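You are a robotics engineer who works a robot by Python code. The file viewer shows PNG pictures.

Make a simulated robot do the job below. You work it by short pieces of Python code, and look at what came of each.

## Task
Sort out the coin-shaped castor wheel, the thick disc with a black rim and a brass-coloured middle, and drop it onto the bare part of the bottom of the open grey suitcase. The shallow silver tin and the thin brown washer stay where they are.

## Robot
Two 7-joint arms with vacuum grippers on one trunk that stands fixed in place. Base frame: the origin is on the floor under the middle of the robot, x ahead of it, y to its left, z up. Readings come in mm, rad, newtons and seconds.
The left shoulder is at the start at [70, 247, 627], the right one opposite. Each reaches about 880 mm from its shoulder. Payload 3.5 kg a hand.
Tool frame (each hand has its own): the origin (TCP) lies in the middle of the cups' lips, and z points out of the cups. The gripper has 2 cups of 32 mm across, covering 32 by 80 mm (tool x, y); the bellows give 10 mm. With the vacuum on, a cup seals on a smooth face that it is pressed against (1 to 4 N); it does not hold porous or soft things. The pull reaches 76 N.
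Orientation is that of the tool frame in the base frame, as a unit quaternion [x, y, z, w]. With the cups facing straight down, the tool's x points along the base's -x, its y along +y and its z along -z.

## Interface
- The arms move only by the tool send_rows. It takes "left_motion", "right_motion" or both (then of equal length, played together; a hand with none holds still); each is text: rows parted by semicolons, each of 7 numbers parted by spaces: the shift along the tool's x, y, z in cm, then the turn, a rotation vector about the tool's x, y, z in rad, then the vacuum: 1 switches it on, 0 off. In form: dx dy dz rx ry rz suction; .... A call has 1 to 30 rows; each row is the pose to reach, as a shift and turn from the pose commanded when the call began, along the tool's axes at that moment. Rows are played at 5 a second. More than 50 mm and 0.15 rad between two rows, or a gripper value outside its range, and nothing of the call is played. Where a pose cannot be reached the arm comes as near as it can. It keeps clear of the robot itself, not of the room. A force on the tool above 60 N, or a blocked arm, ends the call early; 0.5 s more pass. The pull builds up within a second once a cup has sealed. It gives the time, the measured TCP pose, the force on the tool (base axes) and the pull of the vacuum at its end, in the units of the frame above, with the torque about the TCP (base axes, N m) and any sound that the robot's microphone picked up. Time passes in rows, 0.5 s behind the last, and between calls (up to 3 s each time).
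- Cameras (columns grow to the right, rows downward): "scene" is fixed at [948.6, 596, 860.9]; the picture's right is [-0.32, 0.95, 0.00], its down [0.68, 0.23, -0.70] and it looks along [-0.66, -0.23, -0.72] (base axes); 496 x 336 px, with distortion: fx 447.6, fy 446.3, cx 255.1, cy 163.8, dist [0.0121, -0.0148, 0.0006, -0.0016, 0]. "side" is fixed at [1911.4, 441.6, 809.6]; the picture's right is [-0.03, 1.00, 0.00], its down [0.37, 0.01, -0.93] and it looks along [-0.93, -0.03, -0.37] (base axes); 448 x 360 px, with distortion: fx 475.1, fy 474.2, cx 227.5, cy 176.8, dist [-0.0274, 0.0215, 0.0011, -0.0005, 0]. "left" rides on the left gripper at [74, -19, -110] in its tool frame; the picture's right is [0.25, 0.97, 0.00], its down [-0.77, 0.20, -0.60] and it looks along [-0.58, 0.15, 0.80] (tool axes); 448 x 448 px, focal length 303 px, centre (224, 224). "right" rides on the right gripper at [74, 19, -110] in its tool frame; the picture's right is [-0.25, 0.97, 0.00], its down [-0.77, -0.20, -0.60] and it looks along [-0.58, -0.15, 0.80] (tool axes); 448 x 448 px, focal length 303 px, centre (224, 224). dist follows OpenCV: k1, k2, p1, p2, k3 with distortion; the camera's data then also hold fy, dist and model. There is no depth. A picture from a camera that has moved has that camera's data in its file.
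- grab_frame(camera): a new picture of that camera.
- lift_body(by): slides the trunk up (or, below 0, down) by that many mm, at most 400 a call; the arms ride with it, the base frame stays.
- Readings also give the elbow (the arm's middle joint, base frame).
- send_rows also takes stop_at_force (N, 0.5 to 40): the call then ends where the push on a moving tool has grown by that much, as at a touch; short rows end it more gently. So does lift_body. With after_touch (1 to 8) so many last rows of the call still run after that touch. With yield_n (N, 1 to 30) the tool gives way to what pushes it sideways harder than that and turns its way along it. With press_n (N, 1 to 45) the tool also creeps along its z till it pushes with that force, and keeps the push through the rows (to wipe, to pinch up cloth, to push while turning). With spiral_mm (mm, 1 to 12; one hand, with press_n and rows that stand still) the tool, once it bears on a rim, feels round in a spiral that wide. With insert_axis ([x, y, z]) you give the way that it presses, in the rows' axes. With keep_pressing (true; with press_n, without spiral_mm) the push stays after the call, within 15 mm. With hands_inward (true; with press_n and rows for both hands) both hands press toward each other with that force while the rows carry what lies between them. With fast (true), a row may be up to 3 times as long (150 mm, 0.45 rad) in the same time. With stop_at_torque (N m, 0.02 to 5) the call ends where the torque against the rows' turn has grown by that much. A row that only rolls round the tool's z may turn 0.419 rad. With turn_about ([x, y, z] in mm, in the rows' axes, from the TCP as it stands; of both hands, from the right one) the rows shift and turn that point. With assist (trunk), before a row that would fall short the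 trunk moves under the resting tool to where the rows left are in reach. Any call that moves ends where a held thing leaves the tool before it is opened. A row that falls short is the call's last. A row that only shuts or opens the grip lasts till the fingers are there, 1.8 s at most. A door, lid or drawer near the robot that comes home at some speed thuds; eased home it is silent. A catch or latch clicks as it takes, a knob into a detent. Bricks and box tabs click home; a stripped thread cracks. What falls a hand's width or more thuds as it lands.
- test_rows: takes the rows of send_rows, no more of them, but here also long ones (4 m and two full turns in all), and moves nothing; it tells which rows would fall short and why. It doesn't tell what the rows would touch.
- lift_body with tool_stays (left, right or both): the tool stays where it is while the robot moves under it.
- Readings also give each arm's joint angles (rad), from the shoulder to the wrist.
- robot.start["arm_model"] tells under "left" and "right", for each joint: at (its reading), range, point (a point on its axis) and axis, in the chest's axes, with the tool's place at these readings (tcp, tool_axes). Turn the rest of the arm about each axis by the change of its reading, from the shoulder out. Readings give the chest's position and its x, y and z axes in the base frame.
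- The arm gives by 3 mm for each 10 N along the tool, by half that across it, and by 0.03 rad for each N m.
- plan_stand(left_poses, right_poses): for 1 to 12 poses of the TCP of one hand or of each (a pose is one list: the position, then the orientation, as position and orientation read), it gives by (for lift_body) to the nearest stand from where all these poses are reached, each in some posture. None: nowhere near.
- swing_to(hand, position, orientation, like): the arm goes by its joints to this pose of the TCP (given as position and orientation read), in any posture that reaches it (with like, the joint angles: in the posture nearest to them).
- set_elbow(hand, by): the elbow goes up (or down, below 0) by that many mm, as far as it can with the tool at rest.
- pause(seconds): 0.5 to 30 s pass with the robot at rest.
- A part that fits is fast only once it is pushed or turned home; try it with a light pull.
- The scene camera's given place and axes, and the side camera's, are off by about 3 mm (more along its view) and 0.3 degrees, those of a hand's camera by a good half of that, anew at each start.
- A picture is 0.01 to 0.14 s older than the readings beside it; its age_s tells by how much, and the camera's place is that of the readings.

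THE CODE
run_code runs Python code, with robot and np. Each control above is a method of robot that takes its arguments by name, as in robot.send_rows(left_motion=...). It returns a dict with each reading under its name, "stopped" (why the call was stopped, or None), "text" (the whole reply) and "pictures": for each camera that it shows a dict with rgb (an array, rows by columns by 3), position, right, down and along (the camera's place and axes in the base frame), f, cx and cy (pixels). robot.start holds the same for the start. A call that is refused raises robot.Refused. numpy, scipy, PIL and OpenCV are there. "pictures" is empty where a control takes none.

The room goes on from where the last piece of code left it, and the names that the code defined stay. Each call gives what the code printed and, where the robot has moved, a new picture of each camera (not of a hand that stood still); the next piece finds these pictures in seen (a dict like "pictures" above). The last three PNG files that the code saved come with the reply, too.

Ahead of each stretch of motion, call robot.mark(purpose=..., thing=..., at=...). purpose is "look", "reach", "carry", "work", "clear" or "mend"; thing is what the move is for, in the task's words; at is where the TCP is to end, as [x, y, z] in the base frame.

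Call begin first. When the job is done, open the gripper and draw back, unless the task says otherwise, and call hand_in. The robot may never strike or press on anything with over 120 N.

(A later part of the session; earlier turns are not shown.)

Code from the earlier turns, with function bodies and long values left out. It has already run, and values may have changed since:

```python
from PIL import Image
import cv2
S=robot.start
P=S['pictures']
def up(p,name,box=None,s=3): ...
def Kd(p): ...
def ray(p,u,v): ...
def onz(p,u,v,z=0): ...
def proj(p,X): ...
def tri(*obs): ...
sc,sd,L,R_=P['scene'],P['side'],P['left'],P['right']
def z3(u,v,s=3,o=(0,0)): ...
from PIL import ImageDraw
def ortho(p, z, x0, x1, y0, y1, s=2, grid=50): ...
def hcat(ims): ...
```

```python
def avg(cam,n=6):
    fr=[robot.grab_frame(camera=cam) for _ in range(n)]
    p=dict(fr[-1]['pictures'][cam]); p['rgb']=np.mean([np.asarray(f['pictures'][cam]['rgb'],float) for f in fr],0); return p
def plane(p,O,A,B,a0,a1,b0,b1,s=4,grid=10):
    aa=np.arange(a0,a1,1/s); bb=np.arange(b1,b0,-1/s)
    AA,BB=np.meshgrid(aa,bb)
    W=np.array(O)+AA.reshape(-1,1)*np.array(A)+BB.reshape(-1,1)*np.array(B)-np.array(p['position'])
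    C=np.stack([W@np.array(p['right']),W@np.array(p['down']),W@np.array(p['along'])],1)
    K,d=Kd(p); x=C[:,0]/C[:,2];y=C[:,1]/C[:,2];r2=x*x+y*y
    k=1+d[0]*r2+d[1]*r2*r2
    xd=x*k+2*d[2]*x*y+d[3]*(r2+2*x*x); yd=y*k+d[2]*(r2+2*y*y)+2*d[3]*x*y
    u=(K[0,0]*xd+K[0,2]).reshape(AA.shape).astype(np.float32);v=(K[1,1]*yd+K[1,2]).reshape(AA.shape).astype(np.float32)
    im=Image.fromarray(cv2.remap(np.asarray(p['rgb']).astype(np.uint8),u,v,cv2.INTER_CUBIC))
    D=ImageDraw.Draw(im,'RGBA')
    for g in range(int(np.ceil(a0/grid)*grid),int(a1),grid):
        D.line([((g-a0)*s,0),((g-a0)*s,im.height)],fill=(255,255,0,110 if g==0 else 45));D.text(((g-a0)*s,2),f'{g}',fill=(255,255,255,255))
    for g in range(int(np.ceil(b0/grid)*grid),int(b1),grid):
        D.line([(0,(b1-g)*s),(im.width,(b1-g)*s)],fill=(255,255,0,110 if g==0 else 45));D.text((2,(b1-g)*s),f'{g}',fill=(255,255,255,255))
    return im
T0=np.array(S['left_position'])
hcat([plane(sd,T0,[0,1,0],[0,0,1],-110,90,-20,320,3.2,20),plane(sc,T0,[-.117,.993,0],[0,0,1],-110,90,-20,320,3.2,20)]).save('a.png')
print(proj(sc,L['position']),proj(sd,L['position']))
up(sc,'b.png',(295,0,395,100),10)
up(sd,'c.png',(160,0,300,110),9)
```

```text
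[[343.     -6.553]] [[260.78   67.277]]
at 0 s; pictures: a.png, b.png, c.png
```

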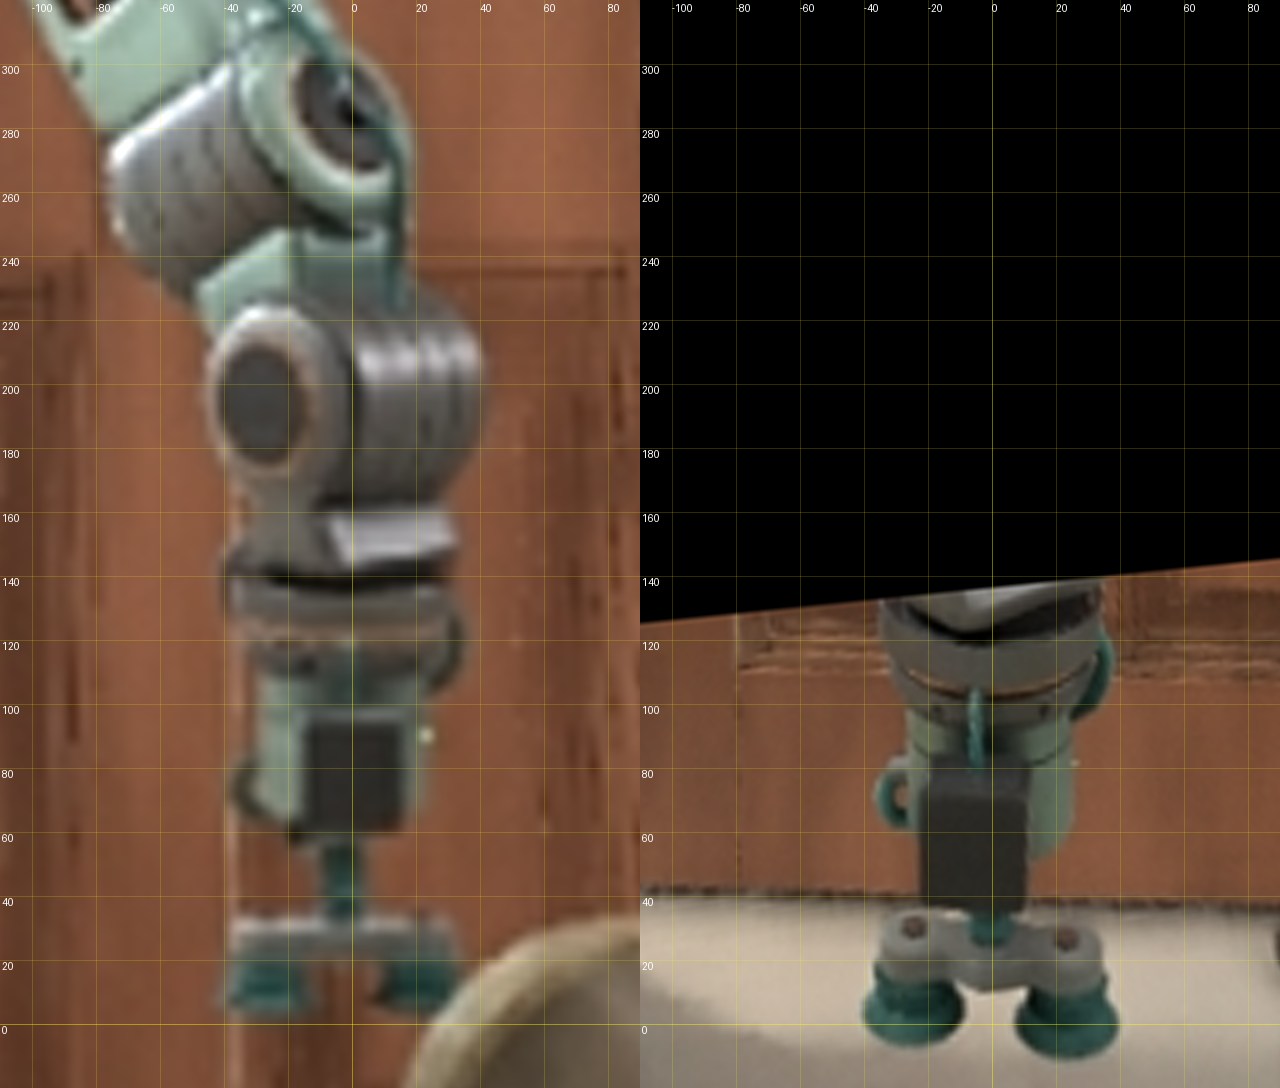

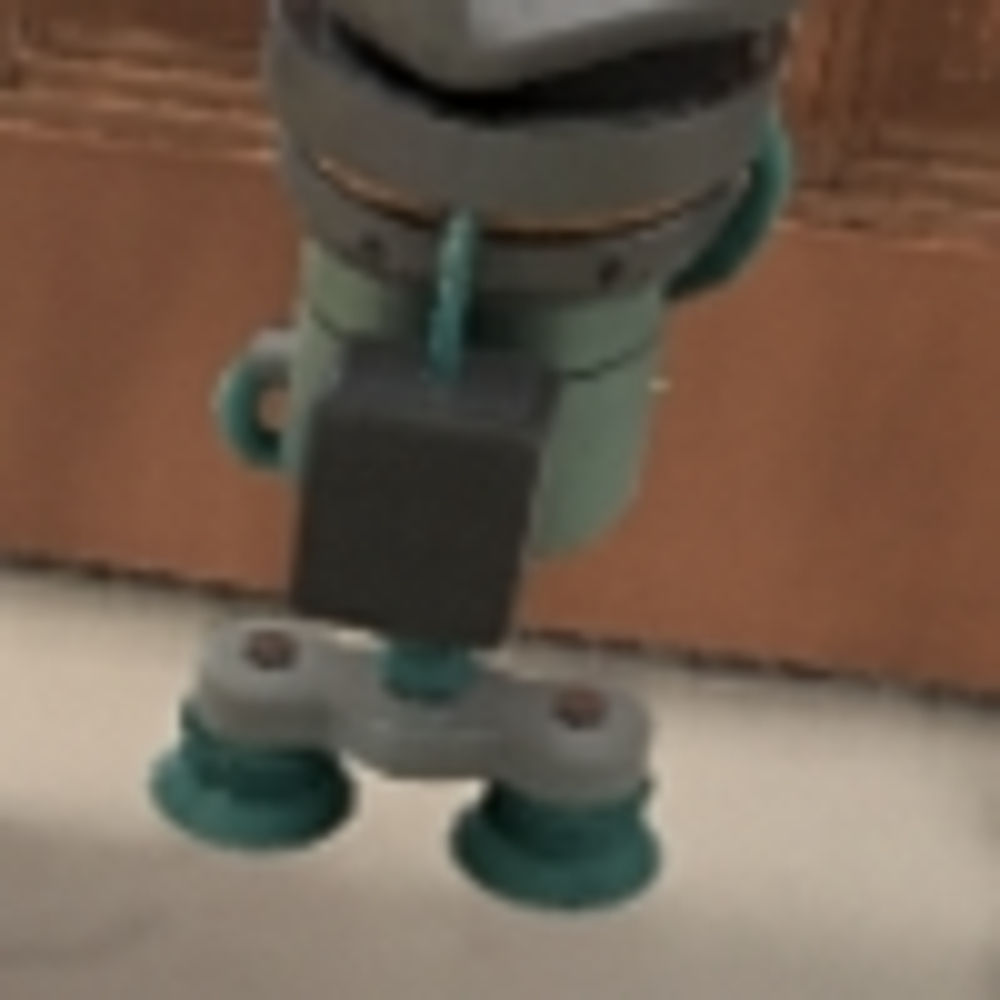

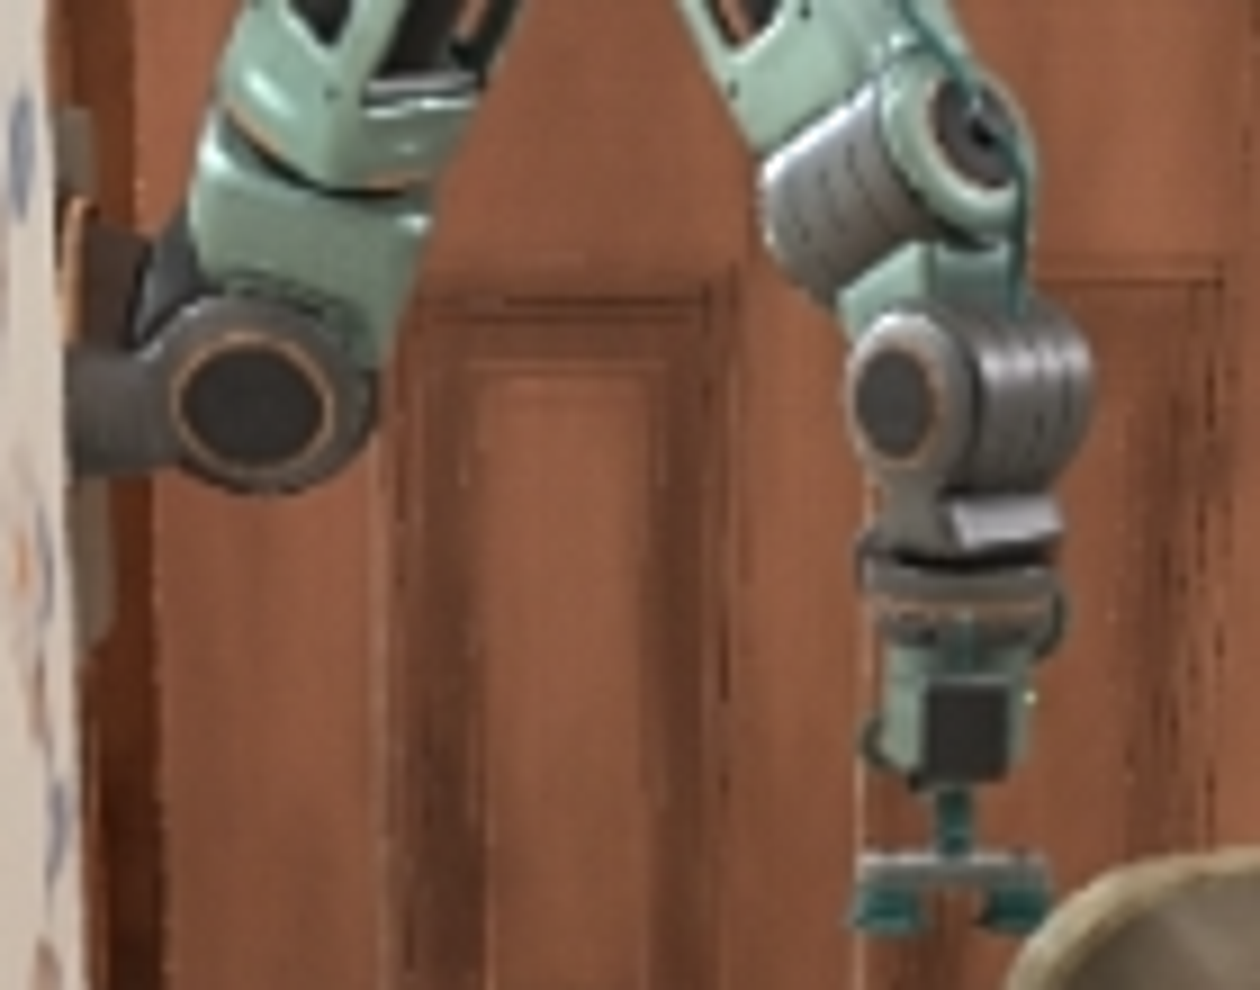

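```python
from scipy.spatial.transform import Rotation as Rot, Slerp
def Rdown(xdeg):
    a=np.radians(xdeg); x=np.array([np.cos(a),np.sin(a),0]); z=np.array([0,0,-1.]); return Rot.from_matrix(np.stack([x,np.cross(z,x),z],1))
def rows(p0,R0,poses,vac):
    out=[]
    for i,(p,R) in enumerate(poses):
        d=R0.inv().apply(np.array(p)-p0)/10; r=(R0.inv()*R).as_rotvec()
        v=vac[i] if hasattr(vac,'__len__') else vac
        out.append(' '.join(f'{a:.4f}' for a in (*d,*r))+f' {v}')
    return '; '.join(out)
def bez(cp,t):
    cp=[np.array(c,float) for c in cp]
    while len(cp)>1: cp=[a*(1-t)+b*t for a,b in zip(cp[:-1],cp[1:])]
    return cp[0]
def ease(n): 
    t=np.arange(1,n+1)/n; return t*t*(3-2*t)
W=np.array([570,299,18.])
Rg=Rdown(112)
print('tool y',Rg.apply([0,1,0]))
G=W-Rg.apply([0,24,0]); print('grasp',G)
p0=np.array(S['left_position']);R0=Rot.from_quat(S['left_orientation'])
print(robot.plan_stand(left_poses=[[*G,*Rg.as_quat()],[410,450,25,*Rg.as_quat()]])['text'])
H=np.array([525,292,175.])
print(robot.test_rows(left_motion=rows(p0,R0,[(H,Rg),(G+[0,0,60],Rg),(G-[0,0,6],Rg)],0))['text'])
# floor check
print(tri((sc,*z3(420,565)),(R_,*z3(795,12))))
hcat([ortho(p,0,350,700,50,350,2) for p in (sc,R_,L)]).save('a.png')
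up(L,'b.png',(0,80,110,230),8)
```

```text
tool y [0.927 0.375 0.   ]
grasp [547.748 290.009  18.   ]
by: -100.0
every row is in reach
(array([385.3,  83.9,  48.1]), [27.0, 27.0])
at 0 s; pictures: scene, side, a.png, b.png
```

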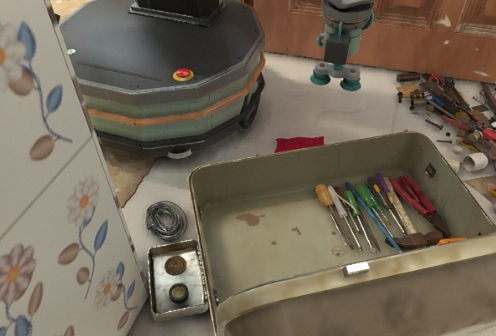

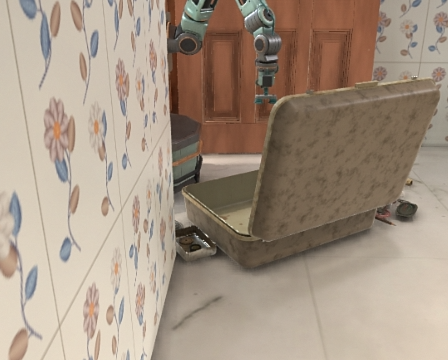

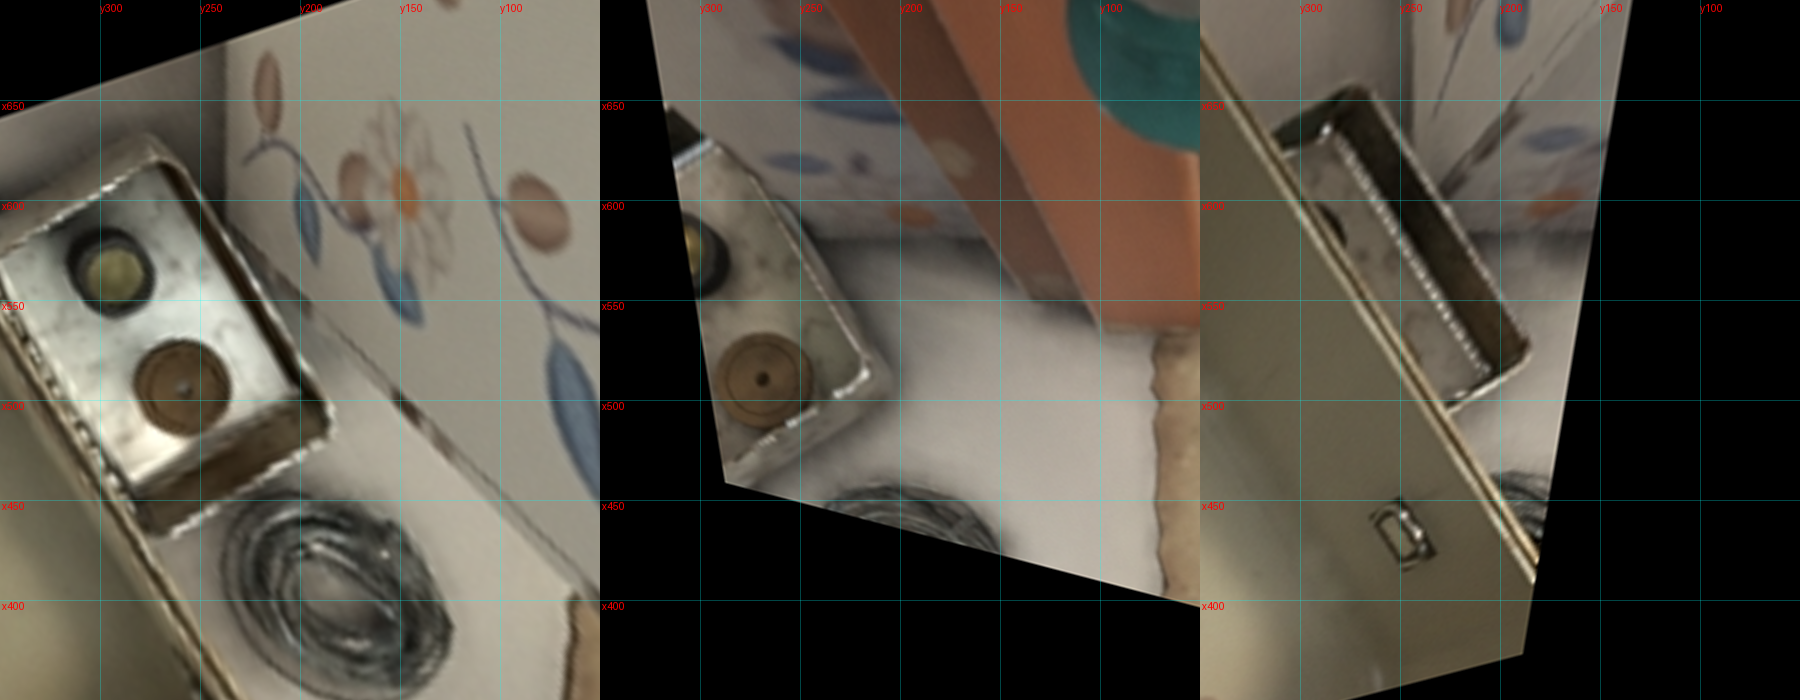

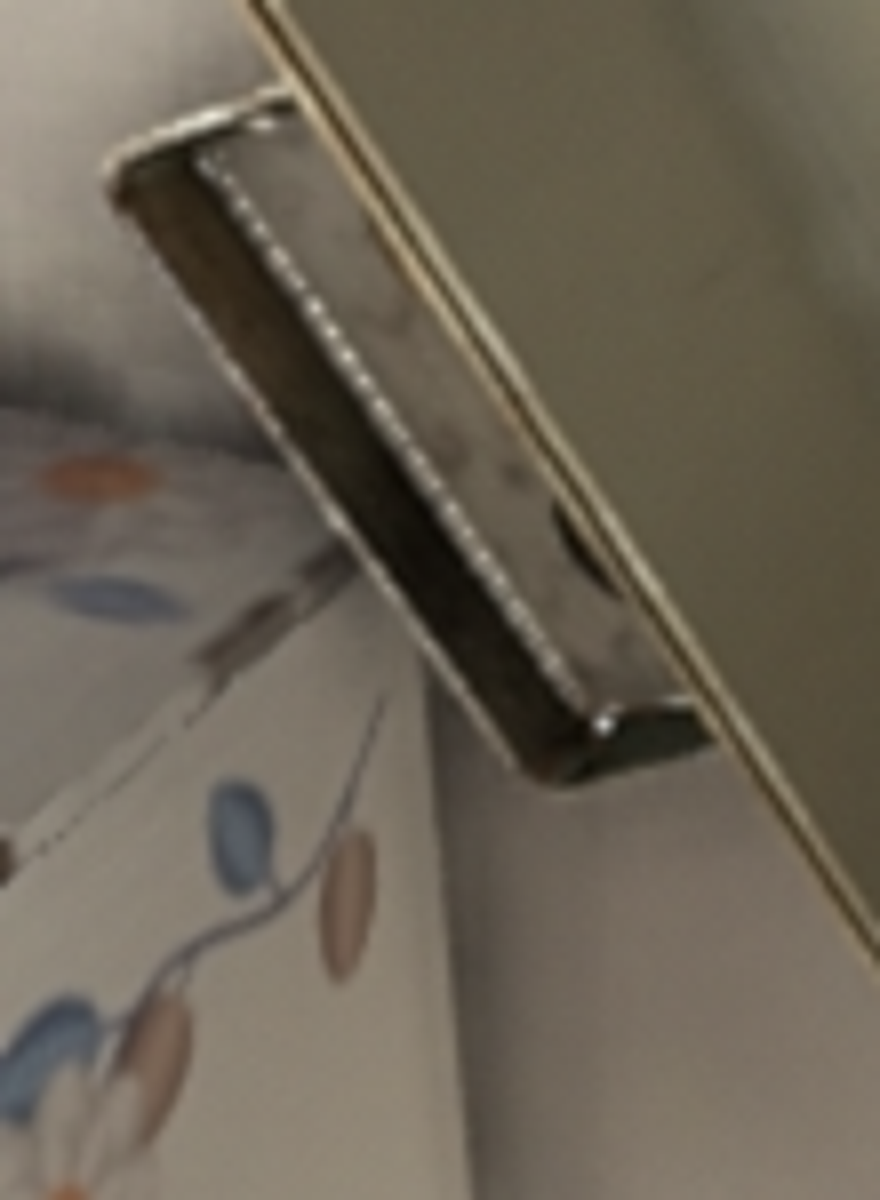

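```python
from scipy.optimize import least_squares
M=S['arm_model']['left']
def fk(q,chest=np.array([0,0,627.3])):
    Rm=Rot.identity();t=np.zeros(3);pts=[];axs=[]
    for i in range(7):
        pt=Rm.apply(M['point'][i])+t; ax=Rm.apply(M['axis'][i]); pts.append(pt+chest);axs.append(ax)
        Q=Rot.from_rotvec(ax/np.linalg.norm(ax)*(q[i]-M['at'][i]))
        Rm=Q*Rm; t=Q.apply(t-pt)+pt
    return Rm.apply(M['tcp'])+t+chest, Rm*Rot.from_matrix(np.array(M['tool_axes']).T),np.array(pts),np.array(axs)
lo,hi=np.array(M['range']).T
def ik(p,R,q0,chest):
    def f(q):
        a,b,_,_=fk(q,chest); return np.r_[a-p,200*(R.inv()*b).as_rotvec(),0.5*(q-q0)]
    r=least_squares(f,np.clip(q0,lo+1e-3,hi-1e-3),bounds=(lo,hi)); return r.x,np.linalg.norm(r.fun[:6])
for dz in (0,-50,-100):
    ch=np.array([0,0,627.3+dz]);q=np.array(M['at'])
    sl=Slerp([0,1],Rot.concatenate([R0,Rg]))
    for t in np.linspace(0,1,12): q,e=ik((p0+[0,0,dz])*(1-t)+H*t,sl(t),q,ch)
    for t in np.linspace(0,1,8): q,e=ik(H*(1-t)+G*t,Rg,q,ch)
    _,_,pts,axs=fk(q,ch); print(dz,q,e);print(pts[3:].round(),axs[4:6])
```

```text
0 [ 1.327  0.037 -0.108  0.989 -0.121 -0.334 -1.157] 0.00041638126787537895
[[409. 263. 511.]
 [522. 291. 281.]
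 [548. 290. 208.]
 [548. 290. 153.]] [[ 0.944 -0.028  0.328]
 [-0.03  -1.     0.   ]]
-50 [ 1.488  0.027 -0.12   1.197 -0.127 -0.288 -1.168] 0.0002621923093716608
[[423. 260. 517.]
 [526. 290. 282.]
 [548. 290. 208.]
 [548. 290. 153.]] [[ 0.959 -0.019  0.284]
 [-0.019 -1.     0.   ]]
-100 [ 1.633  0.017 -0.132  1.358 -0.136 -0.272 -1.175] 0.00018546633624006163
[[428. 257. 519.]
 [527. 290. 283.]
 [548. 290. 208.]
 [548. 290. 153.]] [[ 0.963 -0.011  0.269]
 [-0.011 -1.     0.   ]]
at 0 s; pictures: none, as the robot has not moved
```

```python
H=np.array([538,291,165.])
sl=Slerp([0,1],Rot.concatenate([R0,Rg]))
poses=[(bez([p0,[505,305,335],H],t),sl(t)) for t in ease(16)]
txt=rows(p0,R0,poses,0)
print(robot.test_rows(left_motion=txt)['text'])
robot.mark(purpose='reach',thing='castor wheel',at=G.round().tolist())
r=robot.send_rows(left_motion=txt);print(r['text'])
cp,cR=H.copy(),Rg
P1=r['pictures'];r1=r
up(P1['left'],'a.png',None,3)
```

```text
every row is in reach
clock: 3.6
left_position: [537.1, 291.0, 165.7]
left_orientation: [0.561, 0.828, -0.001, 0.0]
left_contact_force: [0.0, 0.3, -0.3]
left_ft_torque: [-0.02, -0.01, -0.01]
left_pull: 0.0
left_joint angles: [1.772, -0.009, -0.168, 1.525, -0.171, -0.244, -1.173]
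left_elbow: [427.5, 250.0, 667.5]
right_position: [459.0, 1.8, 355.1]
right_orientation: [0.0, 1.0, -0.001, -0.001]
right_contact_force: [-0.7, 0.1, -0.1]
right_ft_torque: [0.02, -0.01, -0.02]
right_pull: 0.1
right_joint angles: [2.065, -0.056, 0.897, 1.799, 0.794, -0.339, 0.248]
right_elbow: [391.8, -202.0, 778.8]
left joints allow a turn about the tool's z of: [2.269, -4.887]
trunk travel left (down, up): [-123.0, 717.0]
chest position: [-0.1, -0.3, 627.3]
chest axes: [[1.0, 0.0, -0.0001], [0.0, 1.0, 0.0], [0.0001, 0.0, 1.0]]
Traceback (most recent call last):
  File "code8", line 11, in <module>
    up(P1['left'],'a.png',None,3)
       ~~^^^^^^^^
KeyError: 'left'
at 4 s; pictures: scene, left, side
```

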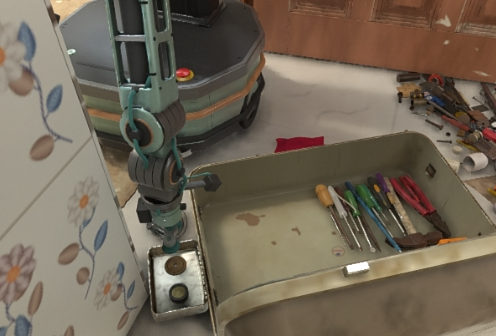

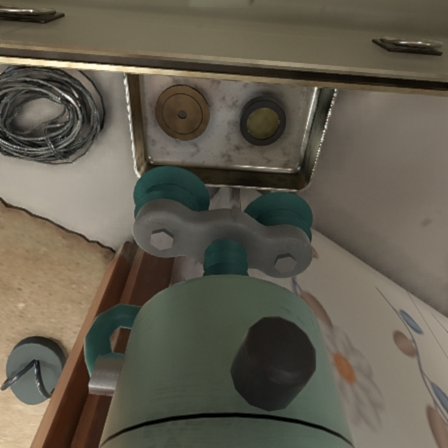

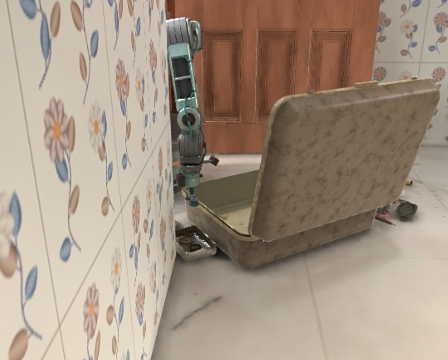

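```python
P1=dict(seen)
up(P1['left'],'a.png',(60,20,400,240),5)
up(P1['scene'],'b.png',(105,90,245,270),7)
T1=np.array(r1['left_position']);R1=Rot.from_quat(r1['left_orientation'])
cd=np.array(P1['left']['position'])-T1;print(cd);cd[2]=0;cd/=np.linalg.norm(cd)
hcat([plane(P1['side'],T1,cd,[0,0,1],-80,140,-20,240,4,20),plane(P1['scene'],T1,cd,[0,0,1],-80,140,-20,240,4,20)]).save('c.png')
```

```text
[-44.2  62.  109.6]
at 4 s; pictures: a.png, b.png, c.png
```

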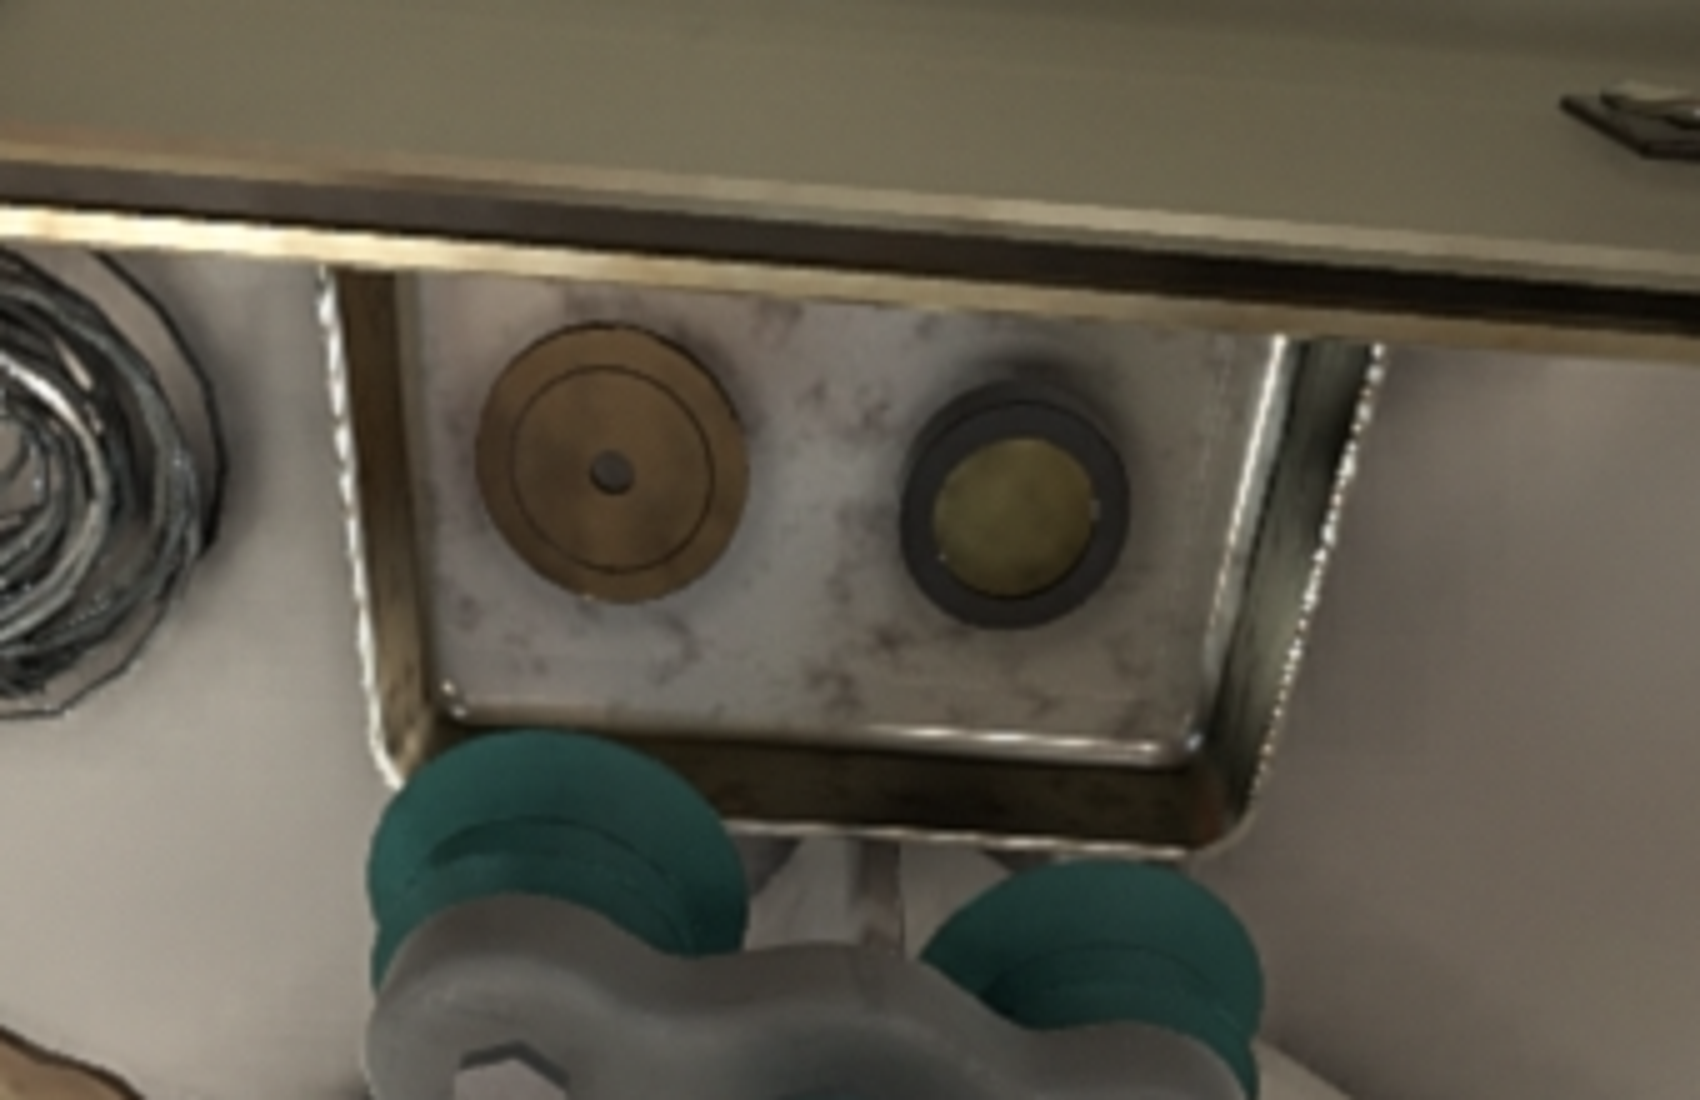

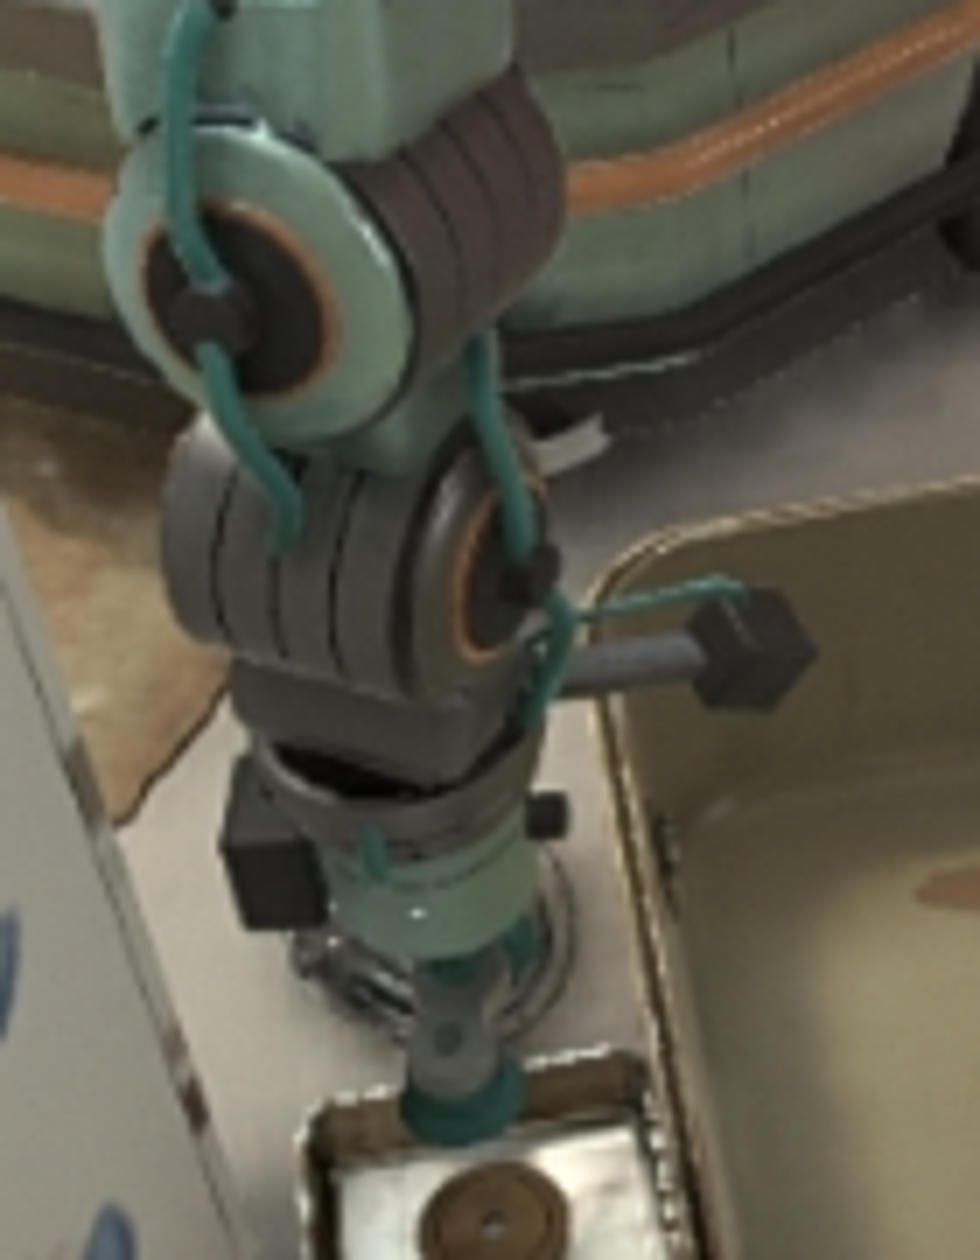

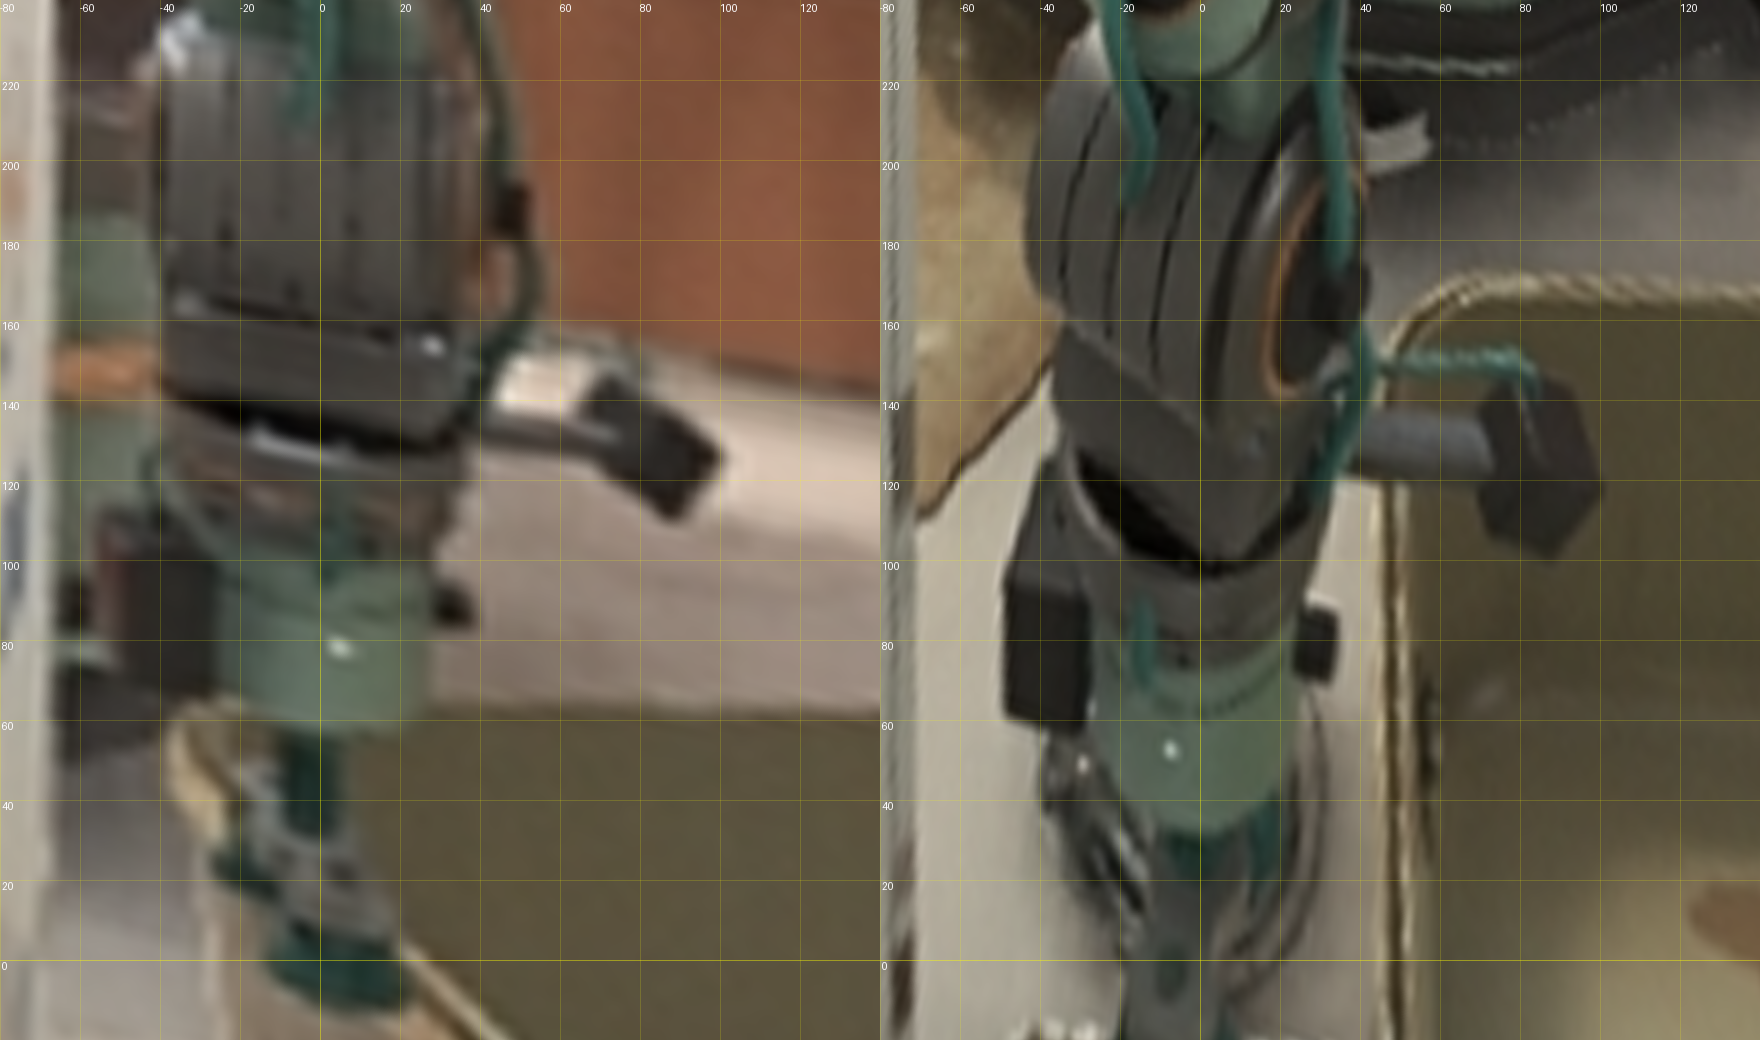

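```python
L1=P1['left'];sc1=P1['scene'];sd1=P1['side']
zz=lambda u,v:z3(u,v,5,(60,20))
print('washer',tri((L1,*zz(611,472)),(R_,*z3(741,354,7,(320,0)))),tri((L1,*zz(611,472)),(sc,*z3(444,602,8,(120,190)))),tri((L1,*zz(611,472)),(sc,*z3(444,602,8,(120,190))),(R_,*z3(741,354,7,(320,0)))))
print('wheel',tri((L1,*zz(1015,516)),(sc,*z3(468,815,8,(120,190)))),tri((L1,*zz(1015,516)),(R_,*z3(910,650,7,(320,0)))))
print('tin spot',tri((L1,*zz(886,636)),(L,*z3(515,472,8,(0,80)))),tri((L1,*zz(886,636)),(R_,*z3(708,662,7,(320,0)))))
for z in (125,130,135,140):
    a=onz(L1,*zz(20,236),z);b=onz(L1,*zz(1690,358),z);u=(b-a)/np.linalg.norm(b-a);n=np.array([-u[1],u[0],0])
    print(z,np.degrees(np.arctan2(u[1],u[0])),'outer',(a-W)@n,'inner',(onz(L1,*zz(850,183),z)-W)@n)
U=np.array([np.cos(np.radians(32.5)),np.sin(np.radians(32.5)),0]);V=np.array([-U[1],U[0],0])
ims=[]
for p in (L1,L,sc,sd):
    ims.append(plane(p,[570,299,132],V,U,25,85,-130,60,6,10))
hcat(ims).save('a.png')
hcat([ortho(p,17,530,610,260,340,7,10) for p in (L1,sc,R_)]).save('b.png')
up(sd,'c.png',(165,160,285,275),10)
```

```text
washer (array([510.7, 264.8,   6.9]), [2.2, 2.2]) (array([512.5, 264.8,  12.9]), [1.3, 1.3]) (array([510.5, 263.7,   8.9]), [2.5, 1.7, 2.5])
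wheel (array([570.8, 301.5,  20.6]), [1.5, 1.5]) (array([571.9, 301.7,  13.2]), [0.8, 0.8])
tin spot (array([573.6, 266.2,  -4.6]), [0.9, 0.9]) (array([569.2, 268.1,   3. ]), [1.8, 1.8])
125 32.59530593610808 outer 56.43769458367185 inner 65.59002614484473
130 32.59530593610809 outer 57.45536006050329 inner 66.30322284053271
135 32.595305936108076 outer 58.47302553733476 inner 67.01641953622071
140 32.59530593610809 outer 59.49069101416627 inner 67.7296162319087
at 4 s; pictures: a.png, b.png, c.png
```

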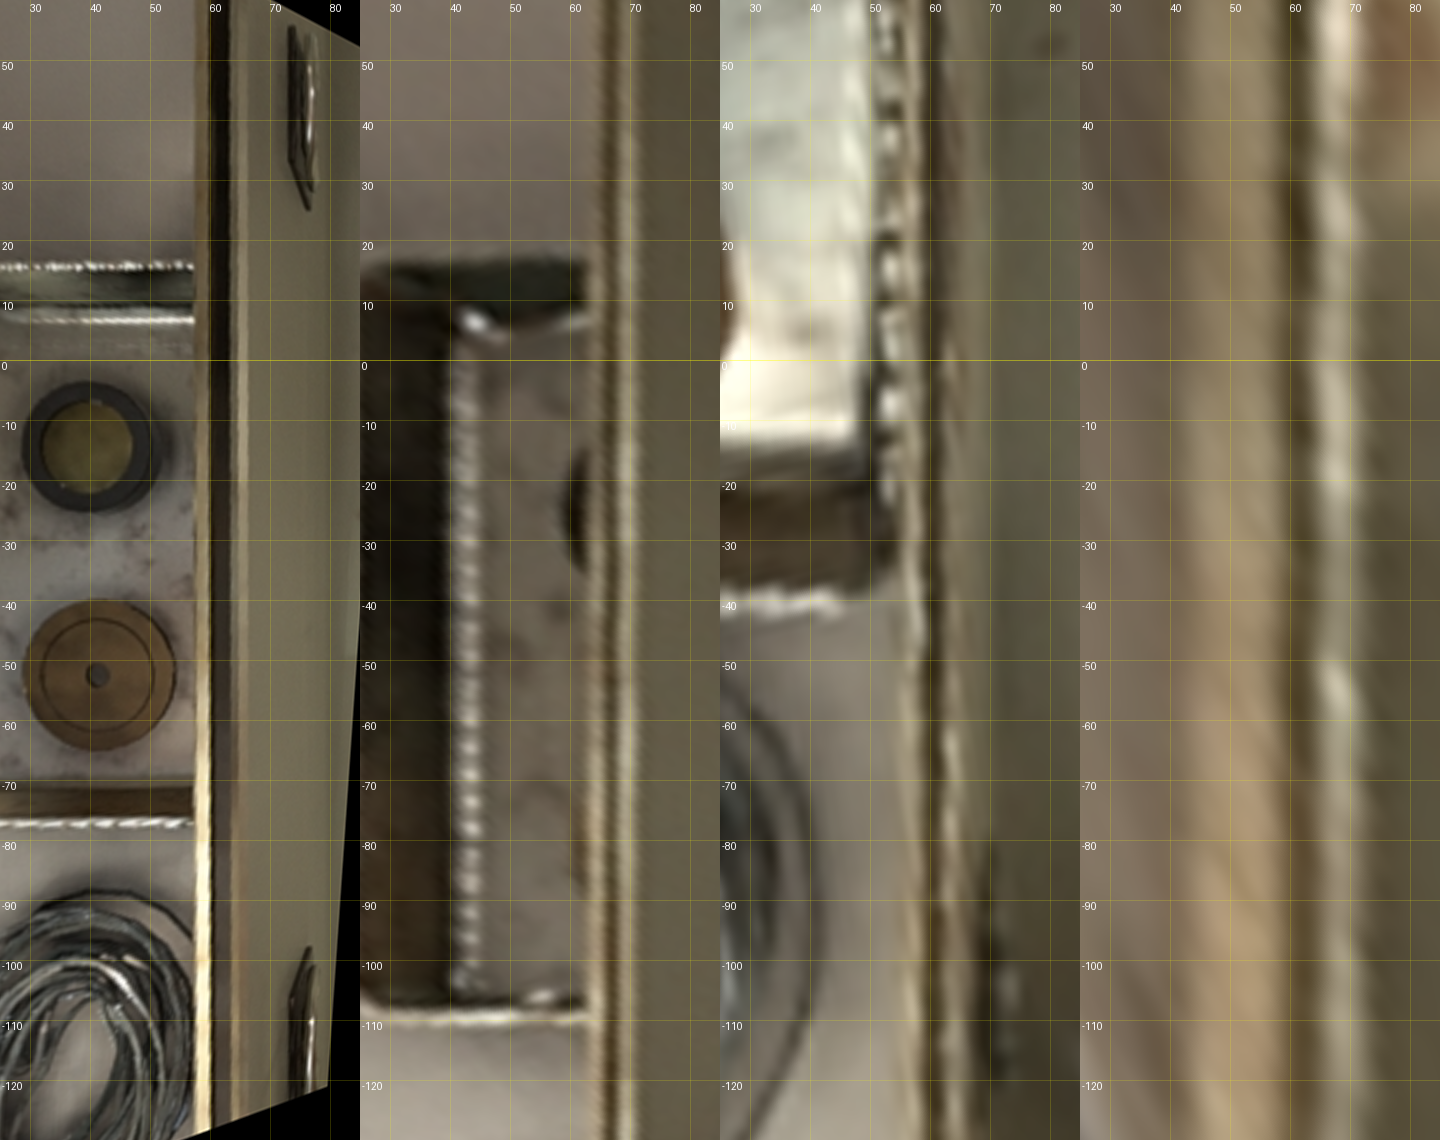

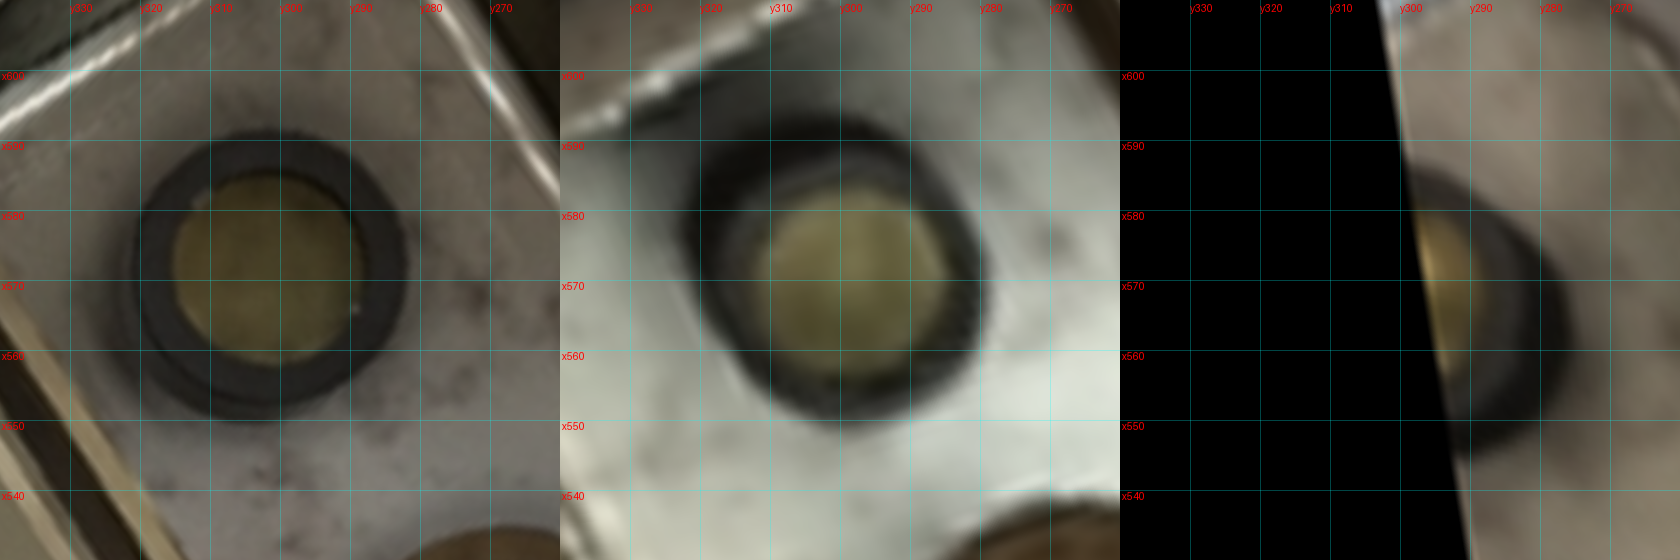

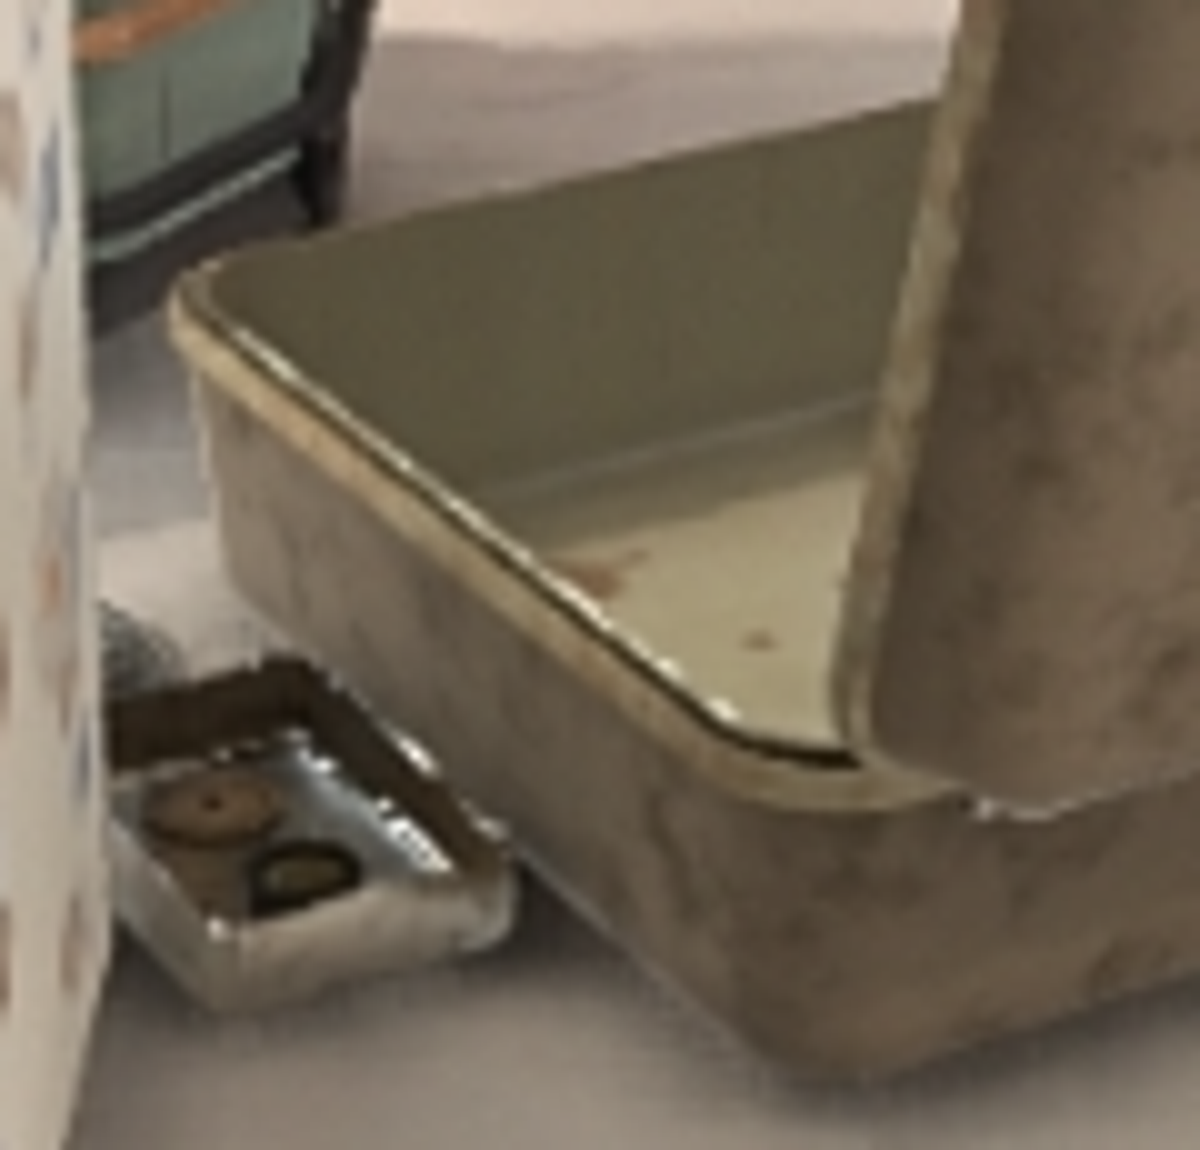

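```python
def overlay(p,curves,box,s,name=None):
    im=Image.fromarray(np.asarray(p['rgb']).astype(np.uint8)).crop(box); im=im.resize((im.width*s,im.height*s),Image.BICUBIC)
    D=ImageDraw.Draw(im)
    for c in curves:
        for u,v in proj(p,c):
            x=(u-box[0]+.5)*s;y=(v-box[1]+.5)*s; D.ellipse([x-1,y-1,x+1,y+1],fill=(255,0,0))
    if name: im.save(name)
    return im
th=np.linspace(0,2*np.pi,48,endpoint=False)
def cups(T,R): return [T+R.apply(np.stack([16*np.cos(th),y+16*np.sin(th),0*th],1)) for y in (-24,24)]
overlay(L1,cups(T1,R1),(120,150,330,290),7,'a.png')
overlay(R_,cups(np.array(S['right_position']),Rot.from_quat(S['right_orientation'])),(120,150,330,290),7,'b.png')
hcat([overlay(sc,cups(p0,R0),(300,55,370,100),12),overlay(sc1,cups(T1,R1),(145,215,200,260),12)]).save('c.png')
```

```text
at 4 s; pictures: a.png, b.png, c.png
```

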